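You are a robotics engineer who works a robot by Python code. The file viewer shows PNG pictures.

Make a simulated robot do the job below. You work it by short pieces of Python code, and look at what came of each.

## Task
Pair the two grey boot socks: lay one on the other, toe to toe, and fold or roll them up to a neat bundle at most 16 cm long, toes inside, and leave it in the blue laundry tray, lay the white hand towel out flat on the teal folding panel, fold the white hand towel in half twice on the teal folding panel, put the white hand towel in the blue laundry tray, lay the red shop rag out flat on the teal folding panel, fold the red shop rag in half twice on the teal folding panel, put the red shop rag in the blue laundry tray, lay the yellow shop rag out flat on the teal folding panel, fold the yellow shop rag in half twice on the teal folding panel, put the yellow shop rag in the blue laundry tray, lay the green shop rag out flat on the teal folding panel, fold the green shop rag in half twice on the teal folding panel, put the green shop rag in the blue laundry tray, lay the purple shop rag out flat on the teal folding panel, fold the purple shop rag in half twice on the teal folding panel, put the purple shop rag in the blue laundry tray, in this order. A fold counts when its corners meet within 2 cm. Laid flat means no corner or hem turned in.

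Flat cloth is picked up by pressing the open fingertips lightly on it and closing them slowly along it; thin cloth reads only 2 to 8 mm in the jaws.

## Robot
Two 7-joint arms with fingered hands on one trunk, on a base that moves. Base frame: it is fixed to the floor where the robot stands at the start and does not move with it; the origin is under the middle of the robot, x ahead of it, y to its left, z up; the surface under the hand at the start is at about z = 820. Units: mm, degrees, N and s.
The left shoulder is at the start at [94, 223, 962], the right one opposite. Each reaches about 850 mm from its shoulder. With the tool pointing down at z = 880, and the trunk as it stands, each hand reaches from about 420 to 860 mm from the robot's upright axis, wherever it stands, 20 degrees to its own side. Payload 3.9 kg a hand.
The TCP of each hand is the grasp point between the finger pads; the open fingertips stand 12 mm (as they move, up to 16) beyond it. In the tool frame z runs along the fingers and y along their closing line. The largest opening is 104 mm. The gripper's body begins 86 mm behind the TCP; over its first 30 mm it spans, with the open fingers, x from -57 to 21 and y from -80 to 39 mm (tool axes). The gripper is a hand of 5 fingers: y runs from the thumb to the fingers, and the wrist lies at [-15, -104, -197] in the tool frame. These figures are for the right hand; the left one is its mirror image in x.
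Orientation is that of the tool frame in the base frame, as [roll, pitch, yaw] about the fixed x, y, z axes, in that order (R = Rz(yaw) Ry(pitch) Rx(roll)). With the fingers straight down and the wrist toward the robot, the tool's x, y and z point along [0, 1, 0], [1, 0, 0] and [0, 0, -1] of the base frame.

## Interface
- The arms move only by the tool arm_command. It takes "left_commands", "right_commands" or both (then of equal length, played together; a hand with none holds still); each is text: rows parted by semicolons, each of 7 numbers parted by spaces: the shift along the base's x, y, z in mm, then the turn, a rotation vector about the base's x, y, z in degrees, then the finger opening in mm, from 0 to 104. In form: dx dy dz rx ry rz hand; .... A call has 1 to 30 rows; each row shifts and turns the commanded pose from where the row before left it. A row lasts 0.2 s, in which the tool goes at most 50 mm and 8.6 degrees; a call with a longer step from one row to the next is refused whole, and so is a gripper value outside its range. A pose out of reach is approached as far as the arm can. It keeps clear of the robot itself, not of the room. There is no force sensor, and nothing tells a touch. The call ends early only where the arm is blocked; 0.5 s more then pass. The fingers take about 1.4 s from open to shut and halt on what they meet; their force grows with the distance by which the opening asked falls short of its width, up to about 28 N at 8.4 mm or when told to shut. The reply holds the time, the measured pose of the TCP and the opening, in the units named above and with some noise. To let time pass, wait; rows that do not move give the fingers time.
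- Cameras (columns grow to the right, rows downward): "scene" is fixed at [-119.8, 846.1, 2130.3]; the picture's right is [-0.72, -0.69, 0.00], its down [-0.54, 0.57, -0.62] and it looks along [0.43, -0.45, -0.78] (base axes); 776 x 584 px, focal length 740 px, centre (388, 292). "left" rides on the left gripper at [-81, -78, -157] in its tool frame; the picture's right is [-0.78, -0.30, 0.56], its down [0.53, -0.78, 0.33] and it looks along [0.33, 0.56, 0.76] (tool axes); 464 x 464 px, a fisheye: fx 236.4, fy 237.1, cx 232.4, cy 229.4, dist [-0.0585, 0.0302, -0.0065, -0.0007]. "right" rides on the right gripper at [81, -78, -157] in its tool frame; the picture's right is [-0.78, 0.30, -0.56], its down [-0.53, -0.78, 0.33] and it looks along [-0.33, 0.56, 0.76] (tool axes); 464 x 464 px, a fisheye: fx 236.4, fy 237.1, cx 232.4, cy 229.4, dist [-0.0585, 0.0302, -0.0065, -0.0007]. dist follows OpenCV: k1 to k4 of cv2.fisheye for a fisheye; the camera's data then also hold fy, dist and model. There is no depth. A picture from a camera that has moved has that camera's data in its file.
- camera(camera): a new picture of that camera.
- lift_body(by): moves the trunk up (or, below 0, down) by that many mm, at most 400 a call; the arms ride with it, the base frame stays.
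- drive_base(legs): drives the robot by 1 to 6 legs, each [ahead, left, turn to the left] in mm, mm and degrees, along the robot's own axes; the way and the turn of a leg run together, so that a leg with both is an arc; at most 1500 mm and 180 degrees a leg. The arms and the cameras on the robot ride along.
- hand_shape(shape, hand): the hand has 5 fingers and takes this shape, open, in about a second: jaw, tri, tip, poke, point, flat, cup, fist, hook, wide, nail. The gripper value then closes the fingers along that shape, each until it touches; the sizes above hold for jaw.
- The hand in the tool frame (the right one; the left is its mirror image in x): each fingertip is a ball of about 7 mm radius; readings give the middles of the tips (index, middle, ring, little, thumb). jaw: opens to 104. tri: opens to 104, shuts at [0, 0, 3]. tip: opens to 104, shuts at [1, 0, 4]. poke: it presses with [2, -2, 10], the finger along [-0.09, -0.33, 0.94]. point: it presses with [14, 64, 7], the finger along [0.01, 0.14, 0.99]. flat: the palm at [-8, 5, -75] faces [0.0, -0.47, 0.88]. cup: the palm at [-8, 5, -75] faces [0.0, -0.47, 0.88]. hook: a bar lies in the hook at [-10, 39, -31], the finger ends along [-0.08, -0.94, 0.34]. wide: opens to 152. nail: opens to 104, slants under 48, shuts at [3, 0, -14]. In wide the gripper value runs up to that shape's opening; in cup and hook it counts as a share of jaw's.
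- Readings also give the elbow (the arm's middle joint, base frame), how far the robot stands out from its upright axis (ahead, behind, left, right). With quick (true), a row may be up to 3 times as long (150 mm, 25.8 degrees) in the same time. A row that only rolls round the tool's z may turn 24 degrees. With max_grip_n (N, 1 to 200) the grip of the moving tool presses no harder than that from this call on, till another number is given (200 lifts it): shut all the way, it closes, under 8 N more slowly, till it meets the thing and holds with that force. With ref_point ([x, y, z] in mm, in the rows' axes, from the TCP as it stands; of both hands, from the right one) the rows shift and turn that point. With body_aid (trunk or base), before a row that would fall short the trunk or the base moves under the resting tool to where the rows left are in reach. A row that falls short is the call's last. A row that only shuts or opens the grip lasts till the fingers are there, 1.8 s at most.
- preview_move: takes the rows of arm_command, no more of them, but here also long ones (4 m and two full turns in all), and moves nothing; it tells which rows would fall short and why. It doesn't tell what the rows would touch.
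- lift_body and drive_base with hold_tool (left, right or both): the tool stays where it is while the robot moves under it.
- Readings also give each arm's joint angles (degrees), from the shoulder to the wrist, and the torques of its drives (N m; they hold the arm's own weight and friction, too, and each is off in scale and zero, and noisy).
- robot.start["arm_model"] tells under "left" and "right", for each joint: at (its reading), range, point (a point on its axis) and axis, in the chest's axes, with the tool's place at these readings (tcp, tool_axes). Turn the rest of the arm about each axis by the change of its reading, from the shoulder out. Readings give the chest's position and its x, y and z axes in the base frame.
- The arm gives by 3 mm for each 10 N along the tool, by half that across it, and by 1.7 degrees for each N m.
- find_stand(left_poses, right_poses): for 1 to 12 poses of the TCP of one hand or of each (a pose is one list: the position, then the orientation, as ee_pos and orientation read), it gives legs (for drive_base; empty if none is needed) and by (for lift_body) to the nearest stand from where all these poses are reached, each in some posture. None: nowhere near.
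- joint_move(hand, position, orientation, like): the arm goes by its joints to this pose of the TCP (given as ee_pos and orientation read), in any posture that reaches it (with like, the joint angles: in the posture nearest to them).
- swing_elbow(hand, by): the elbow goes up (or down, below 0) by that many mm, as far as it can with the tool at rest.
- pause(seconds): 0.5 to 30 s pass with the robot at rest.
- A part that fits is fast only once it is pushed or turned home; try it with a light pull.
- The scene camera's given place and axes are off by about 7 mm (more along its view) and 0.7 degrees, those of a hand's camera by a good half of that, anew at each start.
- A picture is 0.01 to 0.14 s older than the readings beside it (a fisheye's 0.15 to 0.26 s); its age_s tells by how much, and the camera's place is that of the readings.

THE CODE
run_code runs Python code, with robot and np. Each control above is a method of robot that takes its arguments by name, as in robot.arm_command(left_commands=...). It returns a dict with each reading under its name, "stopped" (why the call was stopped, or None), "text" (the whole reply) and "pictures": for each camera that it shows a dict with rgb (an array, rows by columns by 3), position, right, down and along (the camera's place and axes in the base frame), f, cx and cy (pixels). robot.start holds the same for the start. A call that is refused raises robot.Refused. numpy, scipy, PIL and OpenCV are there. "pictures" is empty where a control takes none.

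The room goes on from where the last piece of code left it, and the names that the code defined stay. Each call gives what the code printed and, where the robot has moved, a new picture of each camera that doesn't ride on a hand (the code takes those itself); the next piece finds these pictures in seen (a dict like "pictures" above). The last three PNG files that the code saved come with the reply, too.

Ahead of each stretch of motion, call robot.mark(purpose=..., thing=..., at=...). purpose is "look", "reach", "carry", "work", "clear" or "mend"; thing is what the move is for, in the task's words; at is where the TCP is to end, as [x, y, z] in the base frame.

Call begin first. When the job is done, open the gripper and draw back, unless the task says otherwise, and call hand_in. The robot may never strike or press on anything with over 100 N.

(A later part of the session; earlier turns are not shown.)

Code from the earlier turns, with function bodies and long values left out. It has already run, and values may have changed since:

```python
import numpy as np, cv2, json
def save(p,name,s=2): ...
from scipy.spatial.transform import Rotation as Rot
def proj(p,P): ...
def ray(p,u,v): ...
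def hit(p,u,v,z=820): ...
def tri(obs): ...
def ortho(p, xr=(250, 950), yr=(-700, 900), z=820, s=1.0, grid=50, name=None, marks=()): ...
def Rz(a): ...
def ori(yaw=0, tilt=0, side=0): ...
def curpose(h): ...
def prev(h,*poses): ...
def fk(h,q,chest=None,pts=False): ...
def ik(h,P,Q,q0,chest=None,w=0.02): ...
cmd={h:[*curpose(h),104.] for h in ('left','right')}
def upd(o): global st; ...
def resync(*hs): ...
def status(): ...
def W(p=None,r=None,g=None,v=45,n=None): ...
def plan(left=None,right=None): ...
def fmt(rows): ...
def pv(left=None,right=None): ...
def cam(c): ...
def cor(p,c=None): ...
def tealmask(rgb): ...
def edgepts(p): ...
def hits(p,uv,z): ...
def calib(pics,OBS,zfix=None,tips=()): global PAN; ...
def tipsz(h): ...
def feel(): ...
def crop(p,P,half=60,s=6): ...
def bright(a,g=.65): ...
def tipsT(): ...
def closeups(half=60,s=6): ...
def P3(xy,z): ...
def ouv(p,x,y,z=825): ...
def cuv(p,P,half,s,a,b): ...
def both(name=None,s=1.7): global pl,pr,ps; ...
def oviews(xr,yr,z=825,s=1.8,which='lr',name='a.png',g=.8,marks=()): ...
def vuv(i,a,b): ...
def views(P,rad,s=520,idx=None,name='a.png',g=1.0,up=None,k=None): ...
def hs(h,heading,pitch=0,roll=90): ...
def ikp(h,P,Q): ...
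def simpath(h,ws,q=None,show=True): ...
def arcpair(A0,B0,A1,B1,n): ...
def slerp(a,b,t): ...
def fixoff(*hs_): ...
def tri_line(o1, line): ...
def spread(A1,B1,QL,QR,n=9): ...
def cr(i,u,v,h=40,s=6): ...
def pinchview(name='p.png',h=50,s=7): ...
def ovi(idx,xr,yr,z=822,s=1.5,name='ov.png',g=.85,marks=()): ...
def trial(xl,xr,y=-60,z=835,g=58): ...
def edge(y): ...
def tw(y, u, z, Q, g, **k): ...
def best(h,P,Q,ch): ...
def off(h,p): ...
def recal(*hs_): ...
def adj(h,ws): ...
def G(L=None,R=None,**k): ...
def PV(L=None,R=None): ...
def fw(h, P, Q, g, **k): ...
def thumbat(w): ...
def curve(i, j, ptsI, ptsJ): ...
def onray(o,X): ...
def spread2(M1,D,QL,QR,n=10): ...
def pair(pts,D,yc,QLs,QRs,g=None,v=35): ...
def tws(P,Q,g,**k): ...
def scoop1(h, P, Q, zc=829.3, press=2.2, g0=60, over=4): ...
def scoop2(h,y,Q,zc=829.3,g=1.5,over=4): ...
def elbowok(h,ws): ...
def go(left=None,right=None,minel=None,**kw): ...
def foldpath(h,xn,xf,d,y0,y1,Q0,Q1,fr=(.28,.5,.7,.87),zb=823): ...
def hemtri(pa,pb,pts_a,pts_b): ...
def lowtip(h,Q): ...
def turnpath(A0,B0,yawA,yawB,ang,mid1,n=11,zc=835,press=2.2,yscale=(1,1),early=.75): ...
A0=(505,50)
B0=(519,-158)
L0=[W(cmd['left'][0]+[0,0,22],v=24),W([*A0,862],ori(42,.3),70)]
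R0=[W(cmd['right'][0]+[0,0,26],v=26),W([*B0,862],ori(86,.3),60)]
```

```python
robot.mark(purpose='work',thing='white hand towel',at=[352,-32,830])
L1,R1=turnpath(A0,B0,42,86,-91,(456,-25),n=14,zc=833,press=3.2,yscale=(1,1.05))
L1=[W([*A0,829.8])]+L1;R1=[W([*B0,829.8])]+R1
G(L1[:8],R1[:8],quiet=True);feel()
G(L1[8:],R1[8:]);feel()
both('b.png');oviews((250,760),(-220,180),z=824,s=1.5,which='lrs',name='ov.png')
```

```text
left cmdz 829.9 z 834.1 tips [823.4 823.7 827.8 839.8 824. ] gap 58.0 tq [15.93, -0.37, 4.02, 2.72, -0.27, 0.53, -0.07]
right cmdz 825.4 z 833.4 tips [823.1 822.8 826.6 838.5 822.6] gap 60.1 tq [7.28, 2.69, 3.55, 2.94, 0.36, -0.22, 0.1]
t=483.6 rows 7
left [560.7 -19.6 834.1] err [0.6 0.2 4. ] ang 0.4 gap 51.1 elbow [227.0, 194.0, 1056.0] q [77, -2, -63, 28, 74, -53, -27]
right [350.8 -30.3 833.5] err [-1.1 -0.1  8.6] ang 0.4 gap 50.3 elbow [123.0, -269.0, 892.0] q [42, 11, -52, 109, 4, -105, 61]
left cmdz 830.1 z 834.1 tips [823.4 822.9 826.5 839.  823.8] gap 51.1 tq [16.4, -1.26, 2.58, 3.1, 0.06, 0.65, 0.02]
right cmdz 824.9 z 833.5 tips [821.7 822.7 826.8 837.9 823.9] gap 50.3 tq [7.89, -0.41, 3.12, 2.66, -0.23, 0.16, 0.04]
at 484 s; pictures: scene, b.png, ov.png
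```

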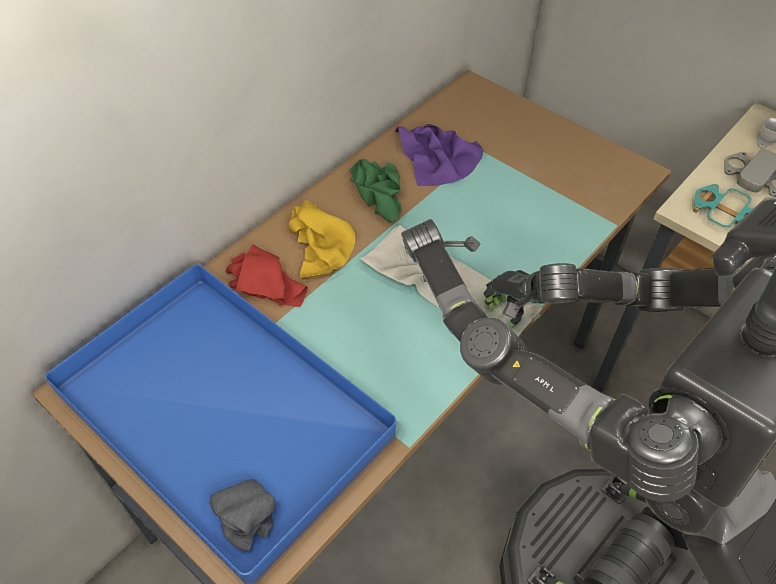

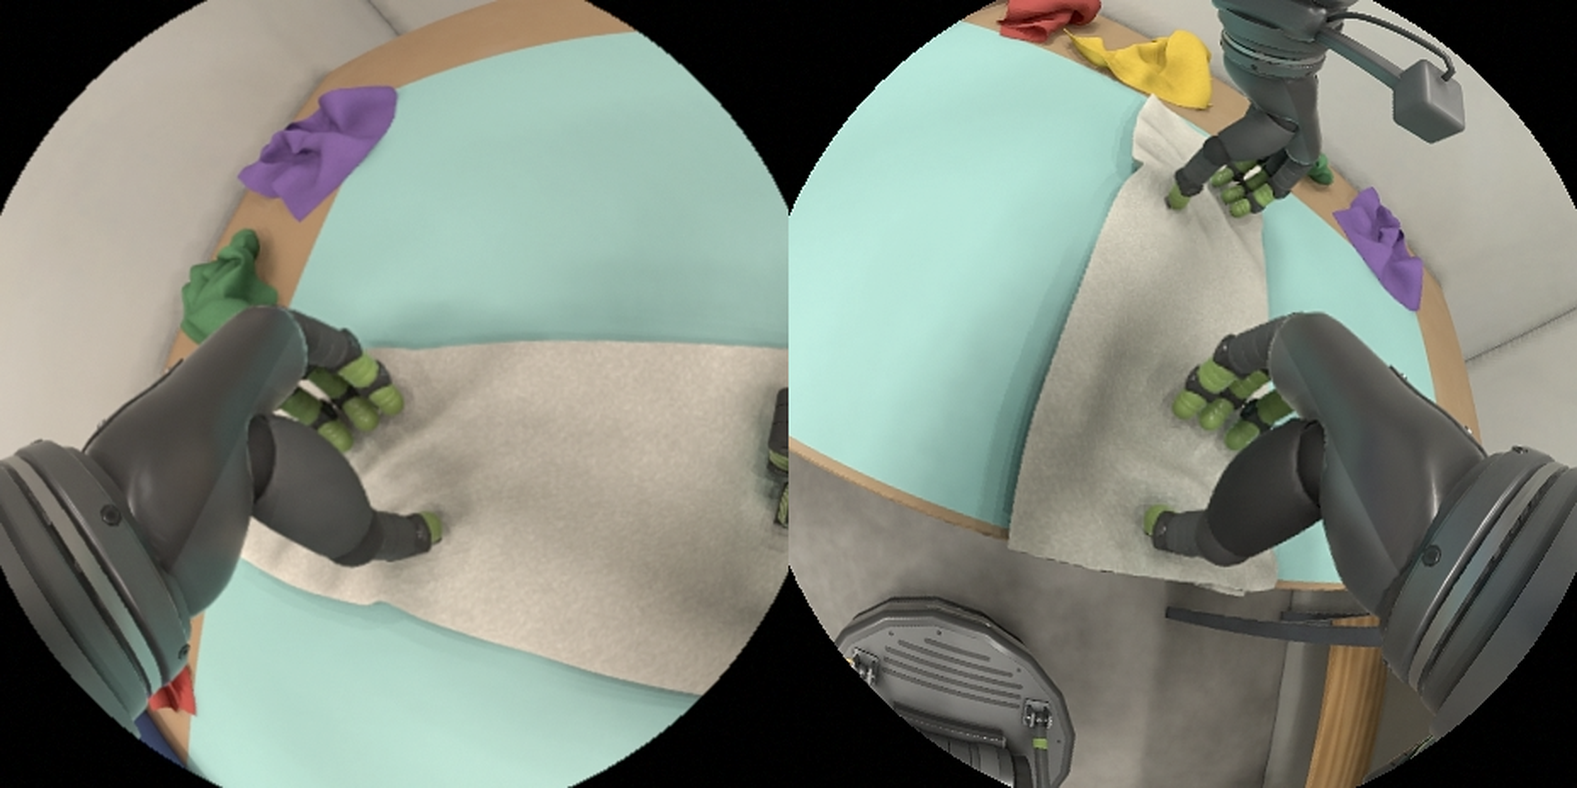

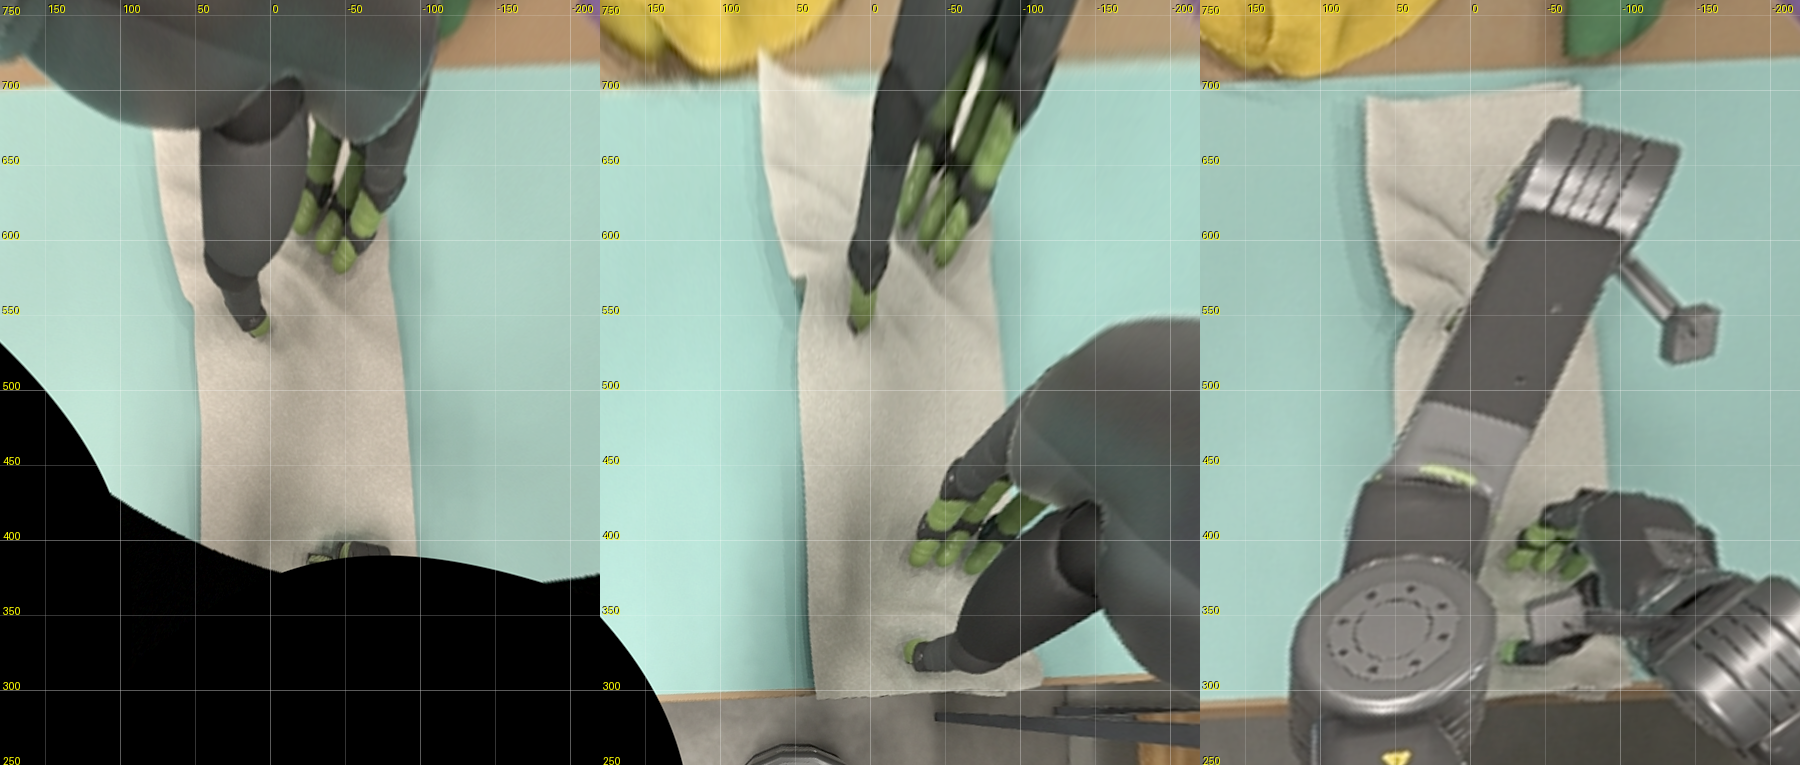

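```python
def spheres(h,p,r):
    s=1 if h=='right' else -1
    T=[([81,-78,-157],28),([50,-85,-165],15),([0,0,0],14),([-25,0,0],14),([0,-10,-45],30),([-30,15,-45],30),([-17,-20,-95],45),([-15,-65,-150],42),([-15,-104,-197],52)]
    return [(p+r.apply([s*a[0],a[1],a[2]]),b) for a,b in T]
def clear2(L,R):
    out,cur=plan(L,R);P={h:[cmd[h][0].copy(),cmd[h][1]] for h in ('left','right')};best=1e9
    for i in range(len(next(iter(out.values())))):
        for h in out:
            row=out[h][i];P[h]=[P[h][0]+row[:3],Rot.from_rotvec(row[3:6],degrees=True)*P[h][1]]
        d=min(np.linalg.norm(a-b)-ra-rb for a,ra in spheres('left',*P['left']) for b,rb in spheres('right',*P['right']))
        if d<best: best=d;bi=i
    return round(best),bi
robot.mark(purpose='reach',thing='white hand towel',at=[290,20,835])
QL=ori(-25,50);QR=ori(25,50)
L=[W([560,-19,862],None,70,v=16),W([440,50,890],ori(-35,20),64),fw('left',[312,17,870],QL,62)]
R=[W([351,-32,862],None,60,v=16),W([320,-95,880],ori(5,22),62),fw('right',[318,-90,870],QR,62)]
print(clear2(L,R),PV(L,R))
G(L[:1],R[:1],quiet=True);recal()
G(L[1:],R[1:]);recal()
both('b.png');oviews((250,760),(-220,180),z=824,s=1.8,which='s',name='ov.png');views([305,-40,828],100,760,idx=[-3,-2],name='v.png',up=[0,0,1])
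```

```text
left maxerr 0 min elbow z 834 min wrist z 888 q [-6, 22, -37, 125, -37, -25, 46] elbow [-125.0, 334.0, 834.0] wrist [95.0, 132.0, 888.0]
right maxerr 0 min elbow z 893 min wrist z 885 q [7, 49, -51, 127, -57, -34, 90] elbow [-63.0, -458.0, 914.0] wrist [101.0, -205.0, 885.0]
(58, 3) every row is in reach
t=488.9 rows 9
left [289.5  21.6 841.5] err [ 3.2 -4.6  0.7] ang 0.2 gap 62.7 elbow [-91.0, 366.0, 851.0] q [1, 29, -46, 124, -47, -32, 63]
right [294.2 -98.4 841.4] err [1.9 0.8 2.2] ang 0.2 gap 60.6 elbow [-43.0, -468.0, 930.0] q [13, 51, -57, 126, -57, -38, 93]
at 489 s; pictures: scene, b.png, ov.png, v.png
```

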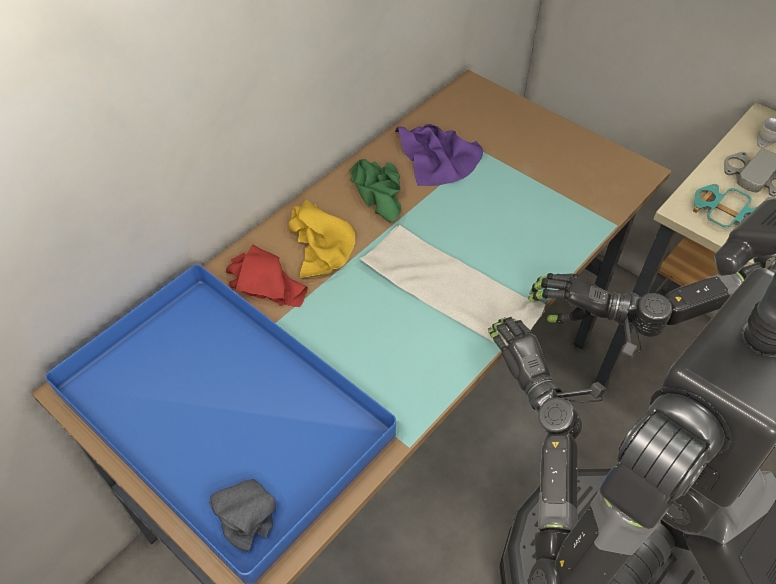

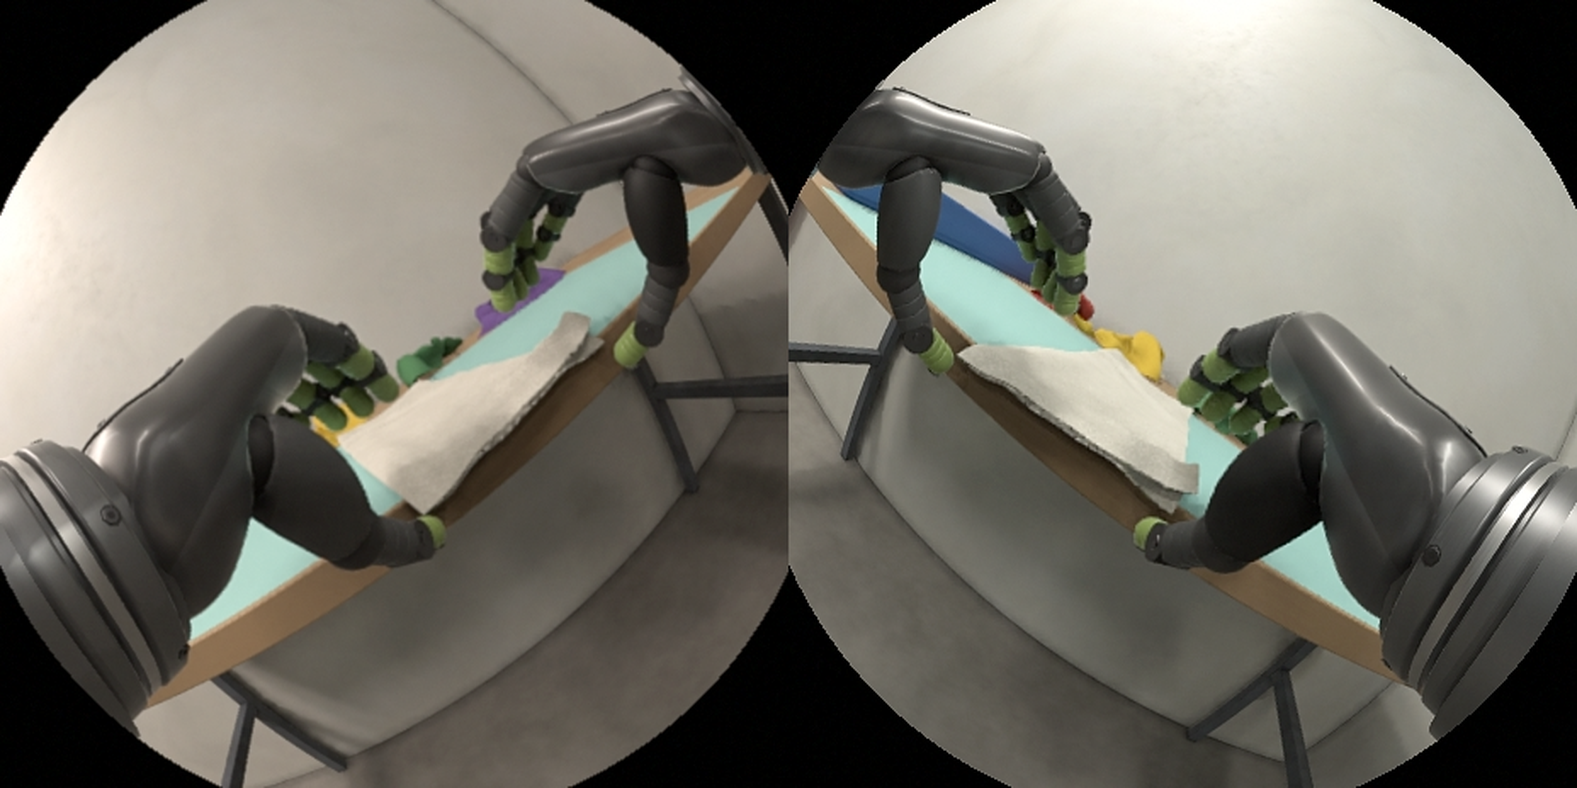

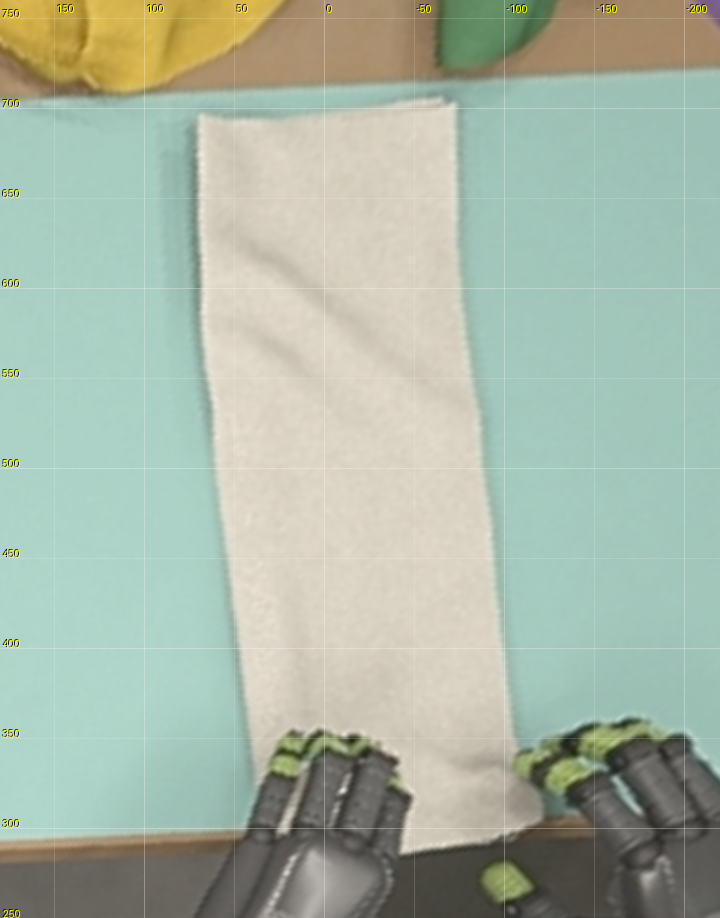

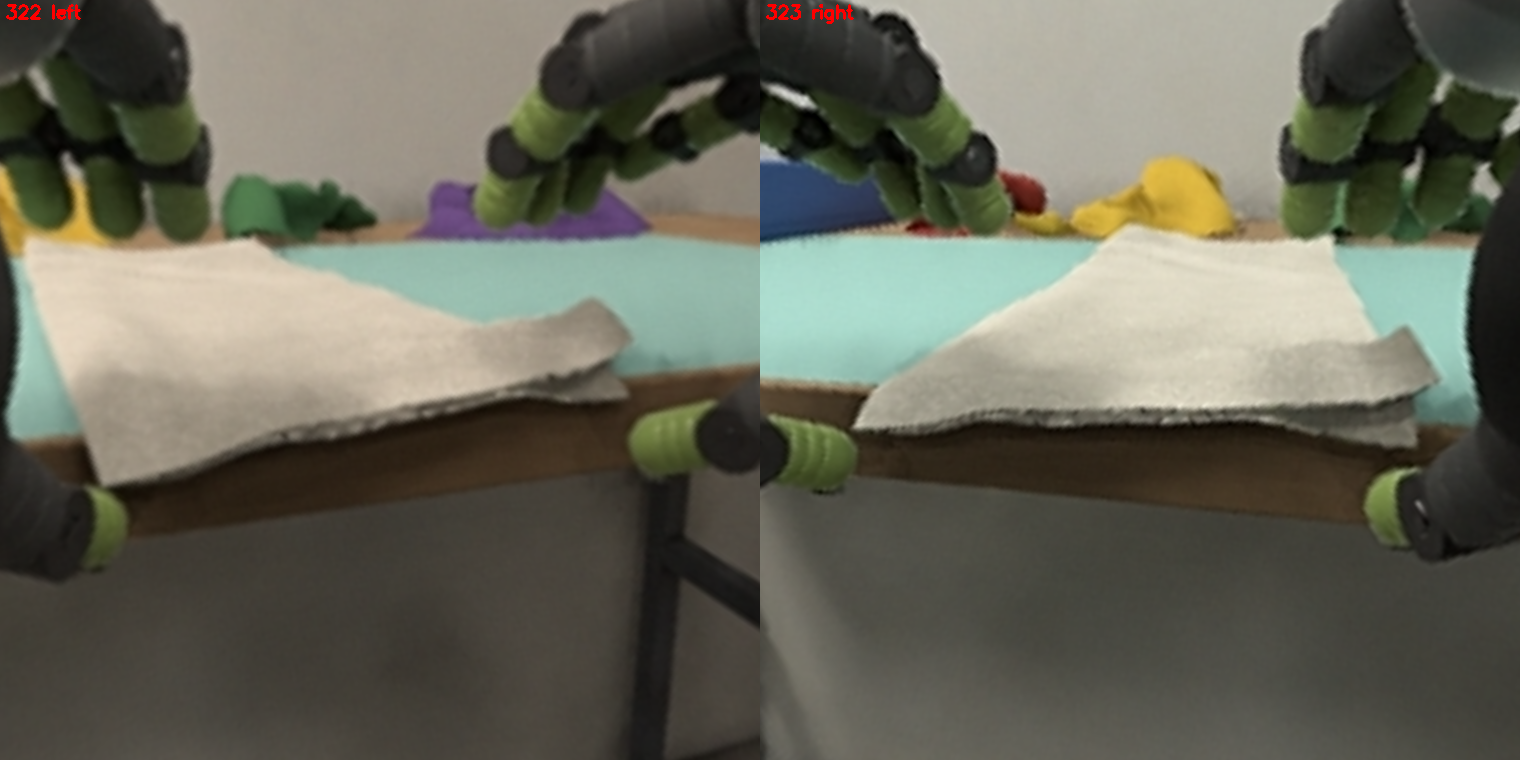

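```python
print('top',tri([vuv(322,633,341),vuv(323,1441,381)]))
print('bot',tri([vuv(322,627,398),vuv(323,1416,446)]))
print('crease',tri([vuv(322,103,485),vuv(323,855,428)]))
print(tipsz('left').round(1),tipsz('right').round(1))
```

```text
top (array([ 300.8, -114. ,  834.3]), [0.1, 0.1])
bot (array([ 295.1, -109.5,  819.6]), [0.1, 0.1])
crease (array([280. ,  30.1, 816.4]), [0.2, 0.2])
[[312.4   4.6 868.6]
 [319.3  19.4 868.5]
 [324.8  36.  871.3]
 [323.1  53.  880.8]
 [269.2  31.7 810. ]] [[ 317.2  -81.3  868. ]
 [ 323.7  -96.5  867.7]
 [ 329.4 -113.1  871.2]
 [ 326.6 -130.1  879.7]
 [ 274.2 -107.5  809.3]]
at 489 s; pictures: none, as the robot has not moved
```

```python
L=scoop1('left',(308,8),QL,zc=829.5)[1:];R=scoop1('right',(320,-89),QR,zc=829.5)[1:]
print(clear2(L,R))
G(L,R,quiet=True);print(tipsz('left').round(1),tipsz('right').round(1))
both();views([300,-40,820],100,760,idx=[-3,-2],name='v.png',up=[0,0,1])
```

```text
(52, 6)
[[293.3   3.3 828.8]
 [301.   18.7 829. ]
 [306.1  34.6 831.2]
 [303.7  51.6 839.9]
 [260.8  25.1 784.1]] [[ 302.4  -80.4  829.5]
 [ 309.5  -96.1  829.7]
 [ 313.7 -112.5  831.7]
 [ 312.6 -128.9  840.7]
 [ 270.4 -102.   784.7]]
at 492 s; pictures: scene, v.png
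```

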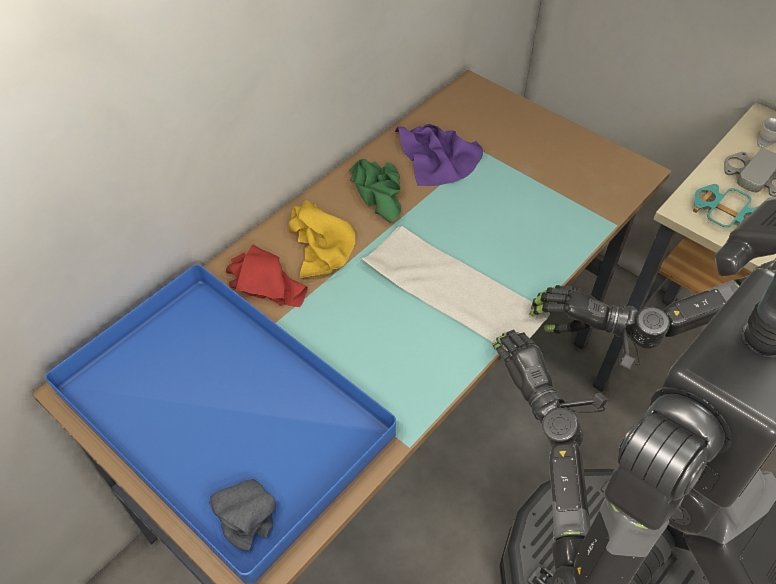

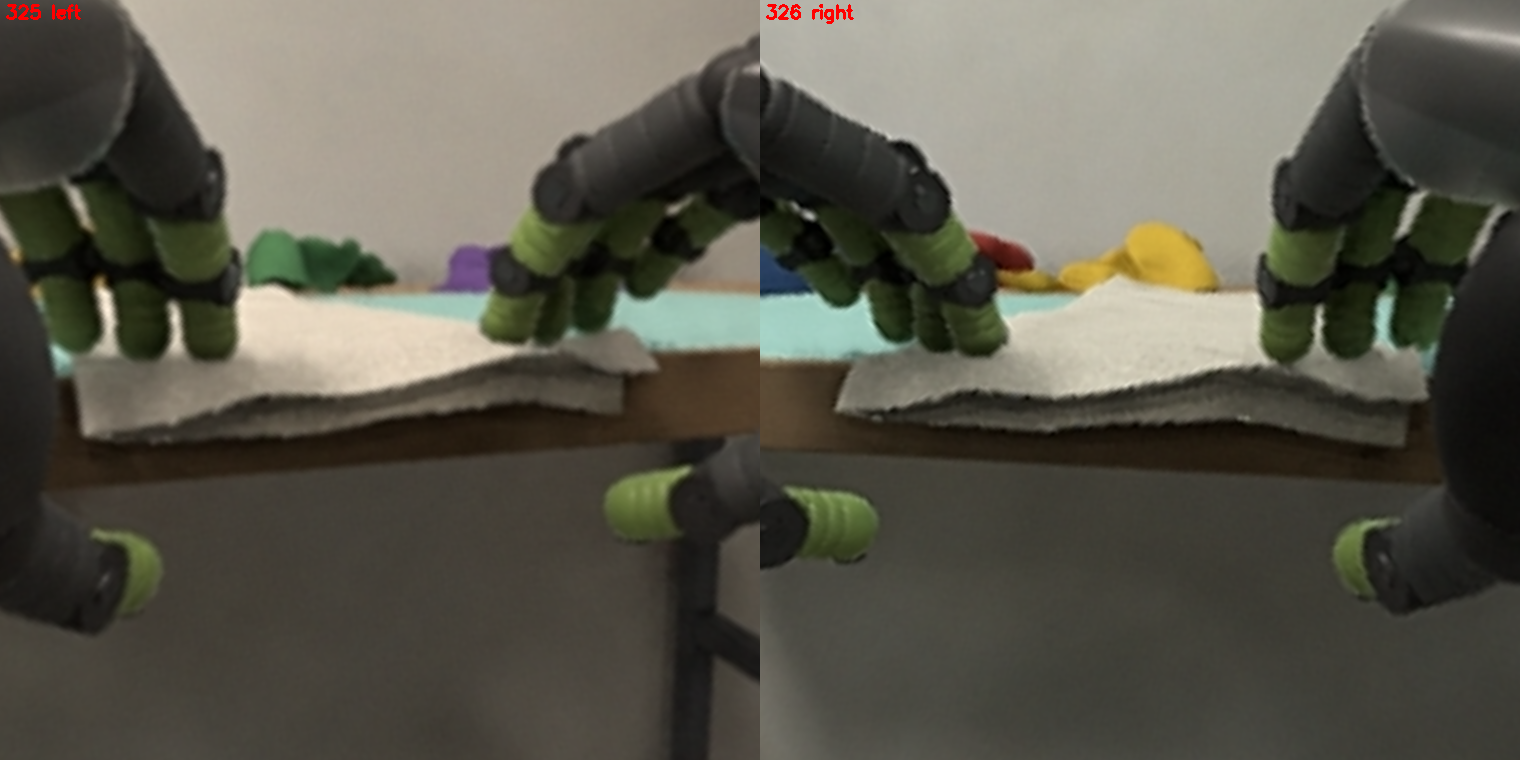

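```python
print('top',tri([vuv(325,657,371),vuv(326,1429,399)]))
print('bot',tri([vuv(325,622,414),vuv(326,1405,446)]))
print('crease',tri([vuv(325,82,436),vuv(326,836,411)]))
curve(326,325,[(1350,440),(1300,430),(1250,421),(1000,430),(940,422)],[(622,414),(570,408),(520,402),(440,412),(340,428),(280,437),(180,442),(82,436)])
```

```text
top (array([ 279.9, -110.1,  821.7]), [0.6, 0.6])
bot (array([ 289.5, -106.4,  808.8]), [0.5, 0.5])
crease (array([272.6,  32.4, 814. ]), [0.8, 0.8])
(1350, 440) [298. 434.] (array([750.5, -98.6, 709. ]), [0.0, 0.0])
(1300, 430) [590. 410.] (array([267.8, -83.5, 815.3]), [0.0, 0.0])
(1250, 421) [555. 406.] (array([265.5, -73.1, 817.2]), [0.0, 0.0])
(1000, 430) [622. 414.] (array([196.6, -47.1, 828.6]), [0.6, 0.6])
(940, 422) [622. 414.] (array([189.1, -42.3, 830.6]), [0.2, 0.2])
at 492 s; pictures: none, as the robot has not moved
```

```python
QLs=ori(-25,57);QRs=ori(25,57)
def scoop2(h,y,Q,zc=829.3,g=1.5,over=4):
    xe=edge(y)+over
    return [fw(h,[xe,y,zc-1.5],Q,28,n=2),fw(h,[xe-.5,y,zc-.5],Q,12,n=2),fw(h,[xe-3.5,y,zc+6.5],Q,g,n=2),W(n=2)]
L=scoop2('left',9,QLs,zc=829.5);R=scoop2('right',-89,QRs,zc=829.5)
print(clear2(L,R))
G(L,R,max_grip_n=12,quiet=True);tipsT()
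robot.mark(purpose='work',thing='white hand towel',at=[520,10,845])
L=[W([298,12,875],ori(-22,45,-4),v=25)];R=[W([303,-90,875],ori(22,45,4),v=25)]
print(clear2(L,R))
G(L,R);tipsT()
both();views([300,-40,870],90,760,idx=[-3,-2],name='v.png',up=[0,0,1])
```

```text
(44, 5)
[[-5.6, 9.3, 3.1], [10.6, 9.8, 2.5], [27.3, 8.2, -0.2], [42.7, 8.8, -11.5], [-0.3, -5.7, 0.9]] [[5.8, 1.3, 4.3], [-11.6, 3.4, 3.9], [-28.4, 0.0, -0.1], [-43.6, 2.1, -12.2], [-0.1, -14.4, 3.7]]
(44, 1)
t=495.1 rows 2
left [295.1  15.8 875.4] err [-2.9  3.8  1. ] ang 0.1 gap 5.2 elbow [-38.0, 374.0, 857.0] q [11, 30, -49, 130, -29, -44, 54]
right [305.8 -89.3 875.5] err [2.8 0.7 2.6] ang 0.4 gap 0.0 elbow [-11.0, -467.0, 938.0] q [21, 51, -58, 132, -34, -43, 80]
[[-5.5, 10.1, 4.1], [10.3, 9.6, 2.6], [27.1, 5.3, 0.3], [43.0, 6.6, -11.4], [-0.9, -4.8, 1.2]] [[6.8, 1.8, 4.0], [-10.8, 1.4, 4.1], [-28.4, 0.0, -0.1], [-43.3, 1.5, -11.5], [1.4, -12.2, 4.2]]
at 496 s; pictures: scene, v.png
```

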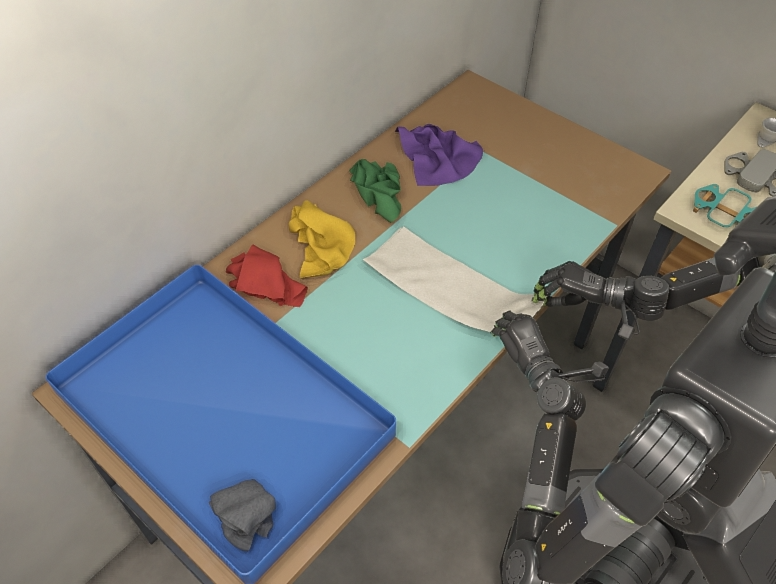

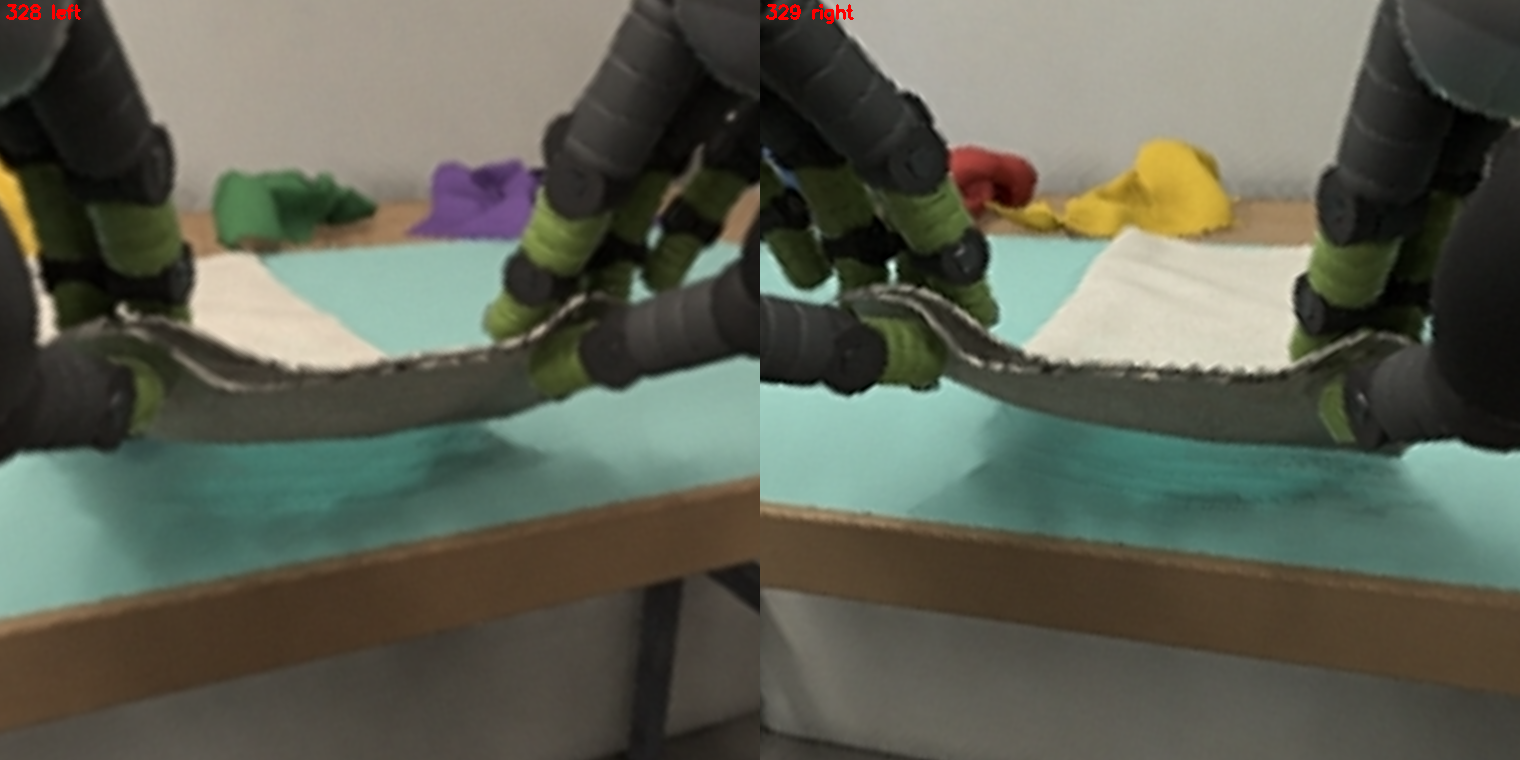

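```python
QLa=ori(-13,14,-15);QRa=ori(13,14,15)
L=[W([296,14,950],ori(-19,32,-8),v=30),W([296,14,1022],ori(-16,22,-12),v=25),W([345,17,1005],QLa,v=25)]
R=[W([302,-89,950],ori(19,32,8),v=30),W([302,-89,1022],ori(16,22,12),v=25),W([351,-86,1005],QRa,v=25)]
print(clear2(L,R),PV(L,R))
G(L,R)
both('b.png');oviews((280,640),(-160,120),z=824,s=2.2,which='lrs',name='ov.png')
```

```text
left maxerr 0 min elbow z 860 min wrist z 979 q [48, 15, -34, 125, 27, -98, 45] elbow [147.0, 295.0, 928.0] wrist [217.0, 114.0, 1161.0]
right maxerr 0 min elbow z 955 min wrist z 978 q [64, 45, -52, 127, 46, -75, 61] elbow [128.0, -442.0, 1035.0] wrist [223.0, -183.0, 1159.0]
(27, 8) every row is in reach
t=502.6 rows 9
left [ 342.7   20.8 1003.3] err [-2.3  3.8 -1.5] ang 0.6 gap 2.9 elbow [151.0, 301.0, 927.0] q [48, 16, -34, 126, 28, -98, 45]
right [ 351.1  -85.3 1003.6] err [0.1 0.7 0.3] ang 0.5 gap 0.0 elbow [132.0, -442.0, 1036.0] q [65, 45, -52, 128, 47, -76, 62]
at 503 s; pictures: scene, b.png, ov.png
```

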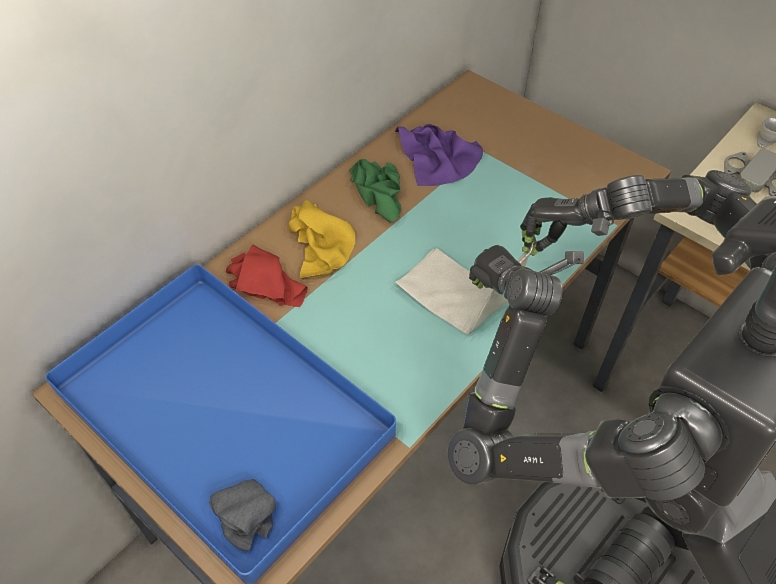

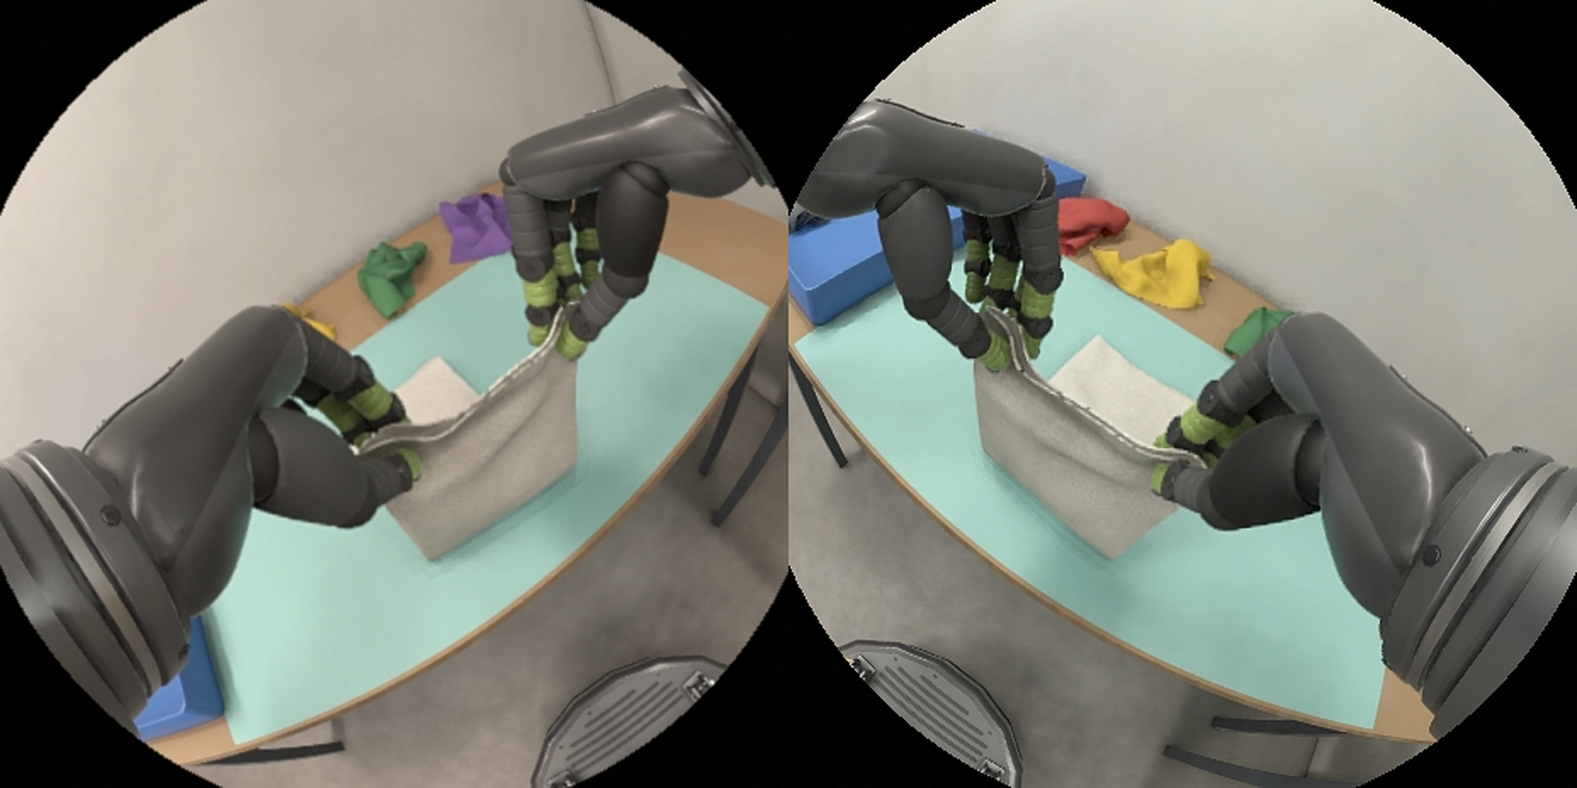

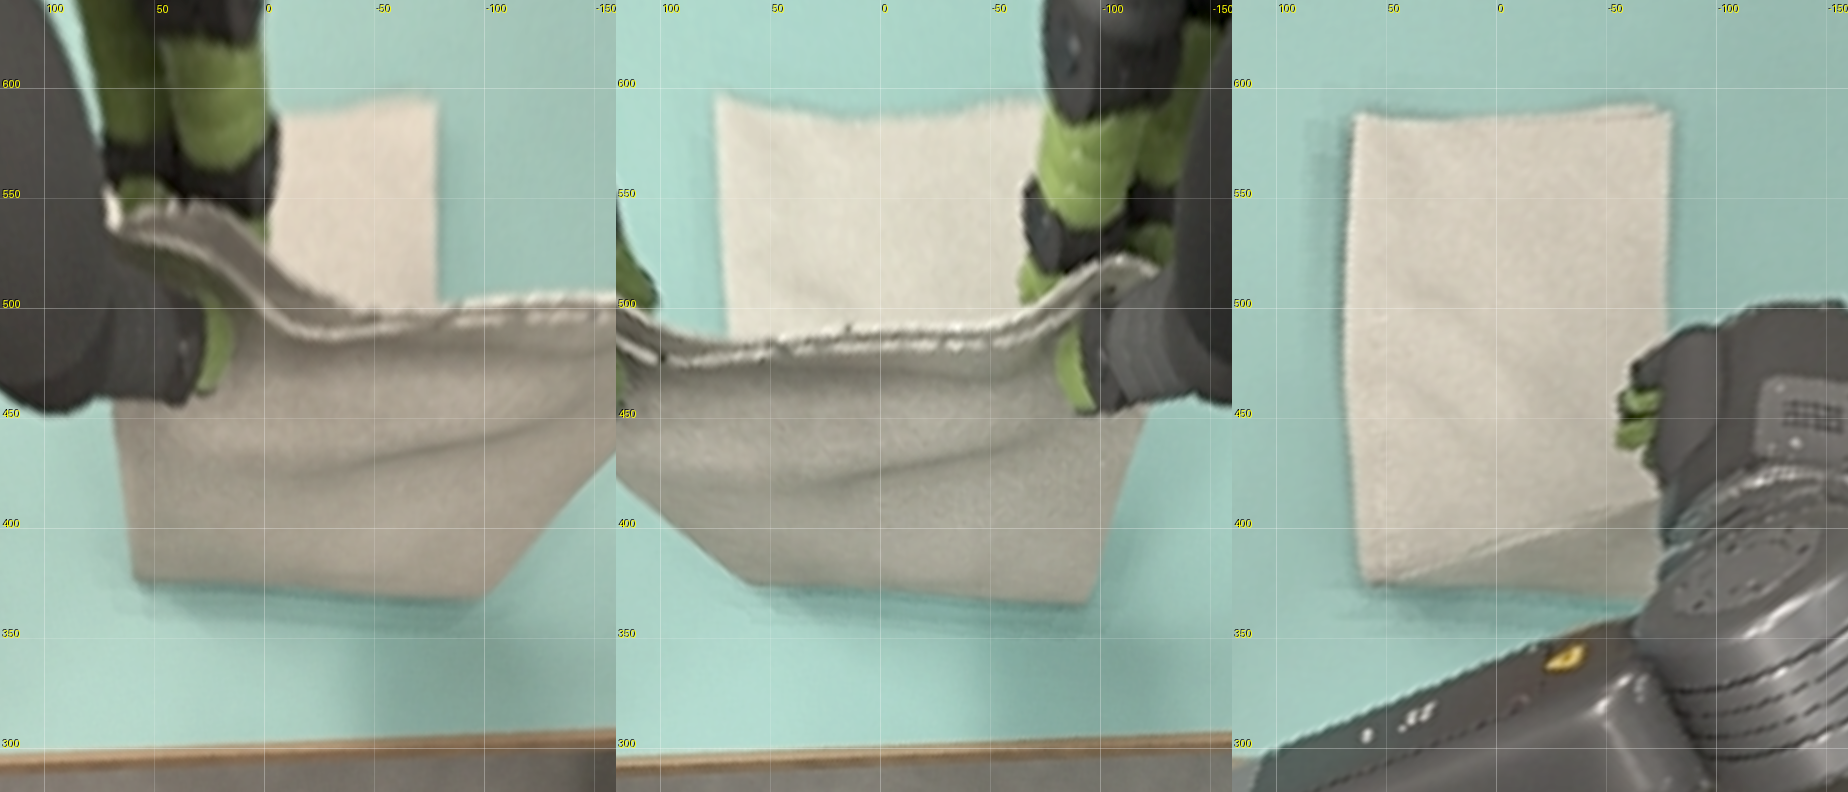

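```python
recal()
QL1=ori(-7,-8,-20);QR1=ori(7,-8,20)
L=[W([385,27,1000],slerp(QLa,QL1,.3),v=30),W([465,41,928],slerp(QLa,QL1,.8),v=30),W([528,48,872],QL1,v=25)]
R=[W([389,-78,1000],slerp(QRa,QR1,.3),v=30),W([470,-64,928],slerp(QRa,QR1,.8),v=30),W([533,-57,872],QR1,v=25)]
print(clear2(L,R),PV(L+[W([556,49,843])],R+[W([562,-57,843])]))
G(L,R)
both('b.png');oviews((340,640),(-160,120),z=824,s=2.2,which='lrs',name='ov.png');views([550,-5,850],100,760,idx=[-3,-2],name='v.png',up=[1,0,1])
```

```text
left maxerr 0 min elbow z 936 min wrist z 1040 q [64, 3, -30, 47, 38, -69, 20] elbow [202.0, 231.0, 997.0] wrist [488.0, 140.0, 1040.0]
right maxerr 0 min elbow z 1026 min wrist z 1038 q [72, 10, -57, 44, 61, -59, 26] elbow [216.0, -267.0, 1034.0] wrist [494.0, -148.0, 1038.0]
(18, 9) every row is in reach
t=507.1 rows 10
left [527.7  48.5 874.9] err [-0.3  0.5 -0.4] ang 0.3 gap 2.9 elbow [195.0, 262.0, 982.0] q [61, 9, -34, 64, 40, -76, 28]
right [534.7 -56.2 875.4] err [1.7 0.8 2. ] ang 0.4 gap 0.0 elbow [209.0, -311.0, 1028.0] q [71, 17, -58, 62, 59, -66, 36]
at 507 s; pictures: scene, b.png, ov.png, v.png
```

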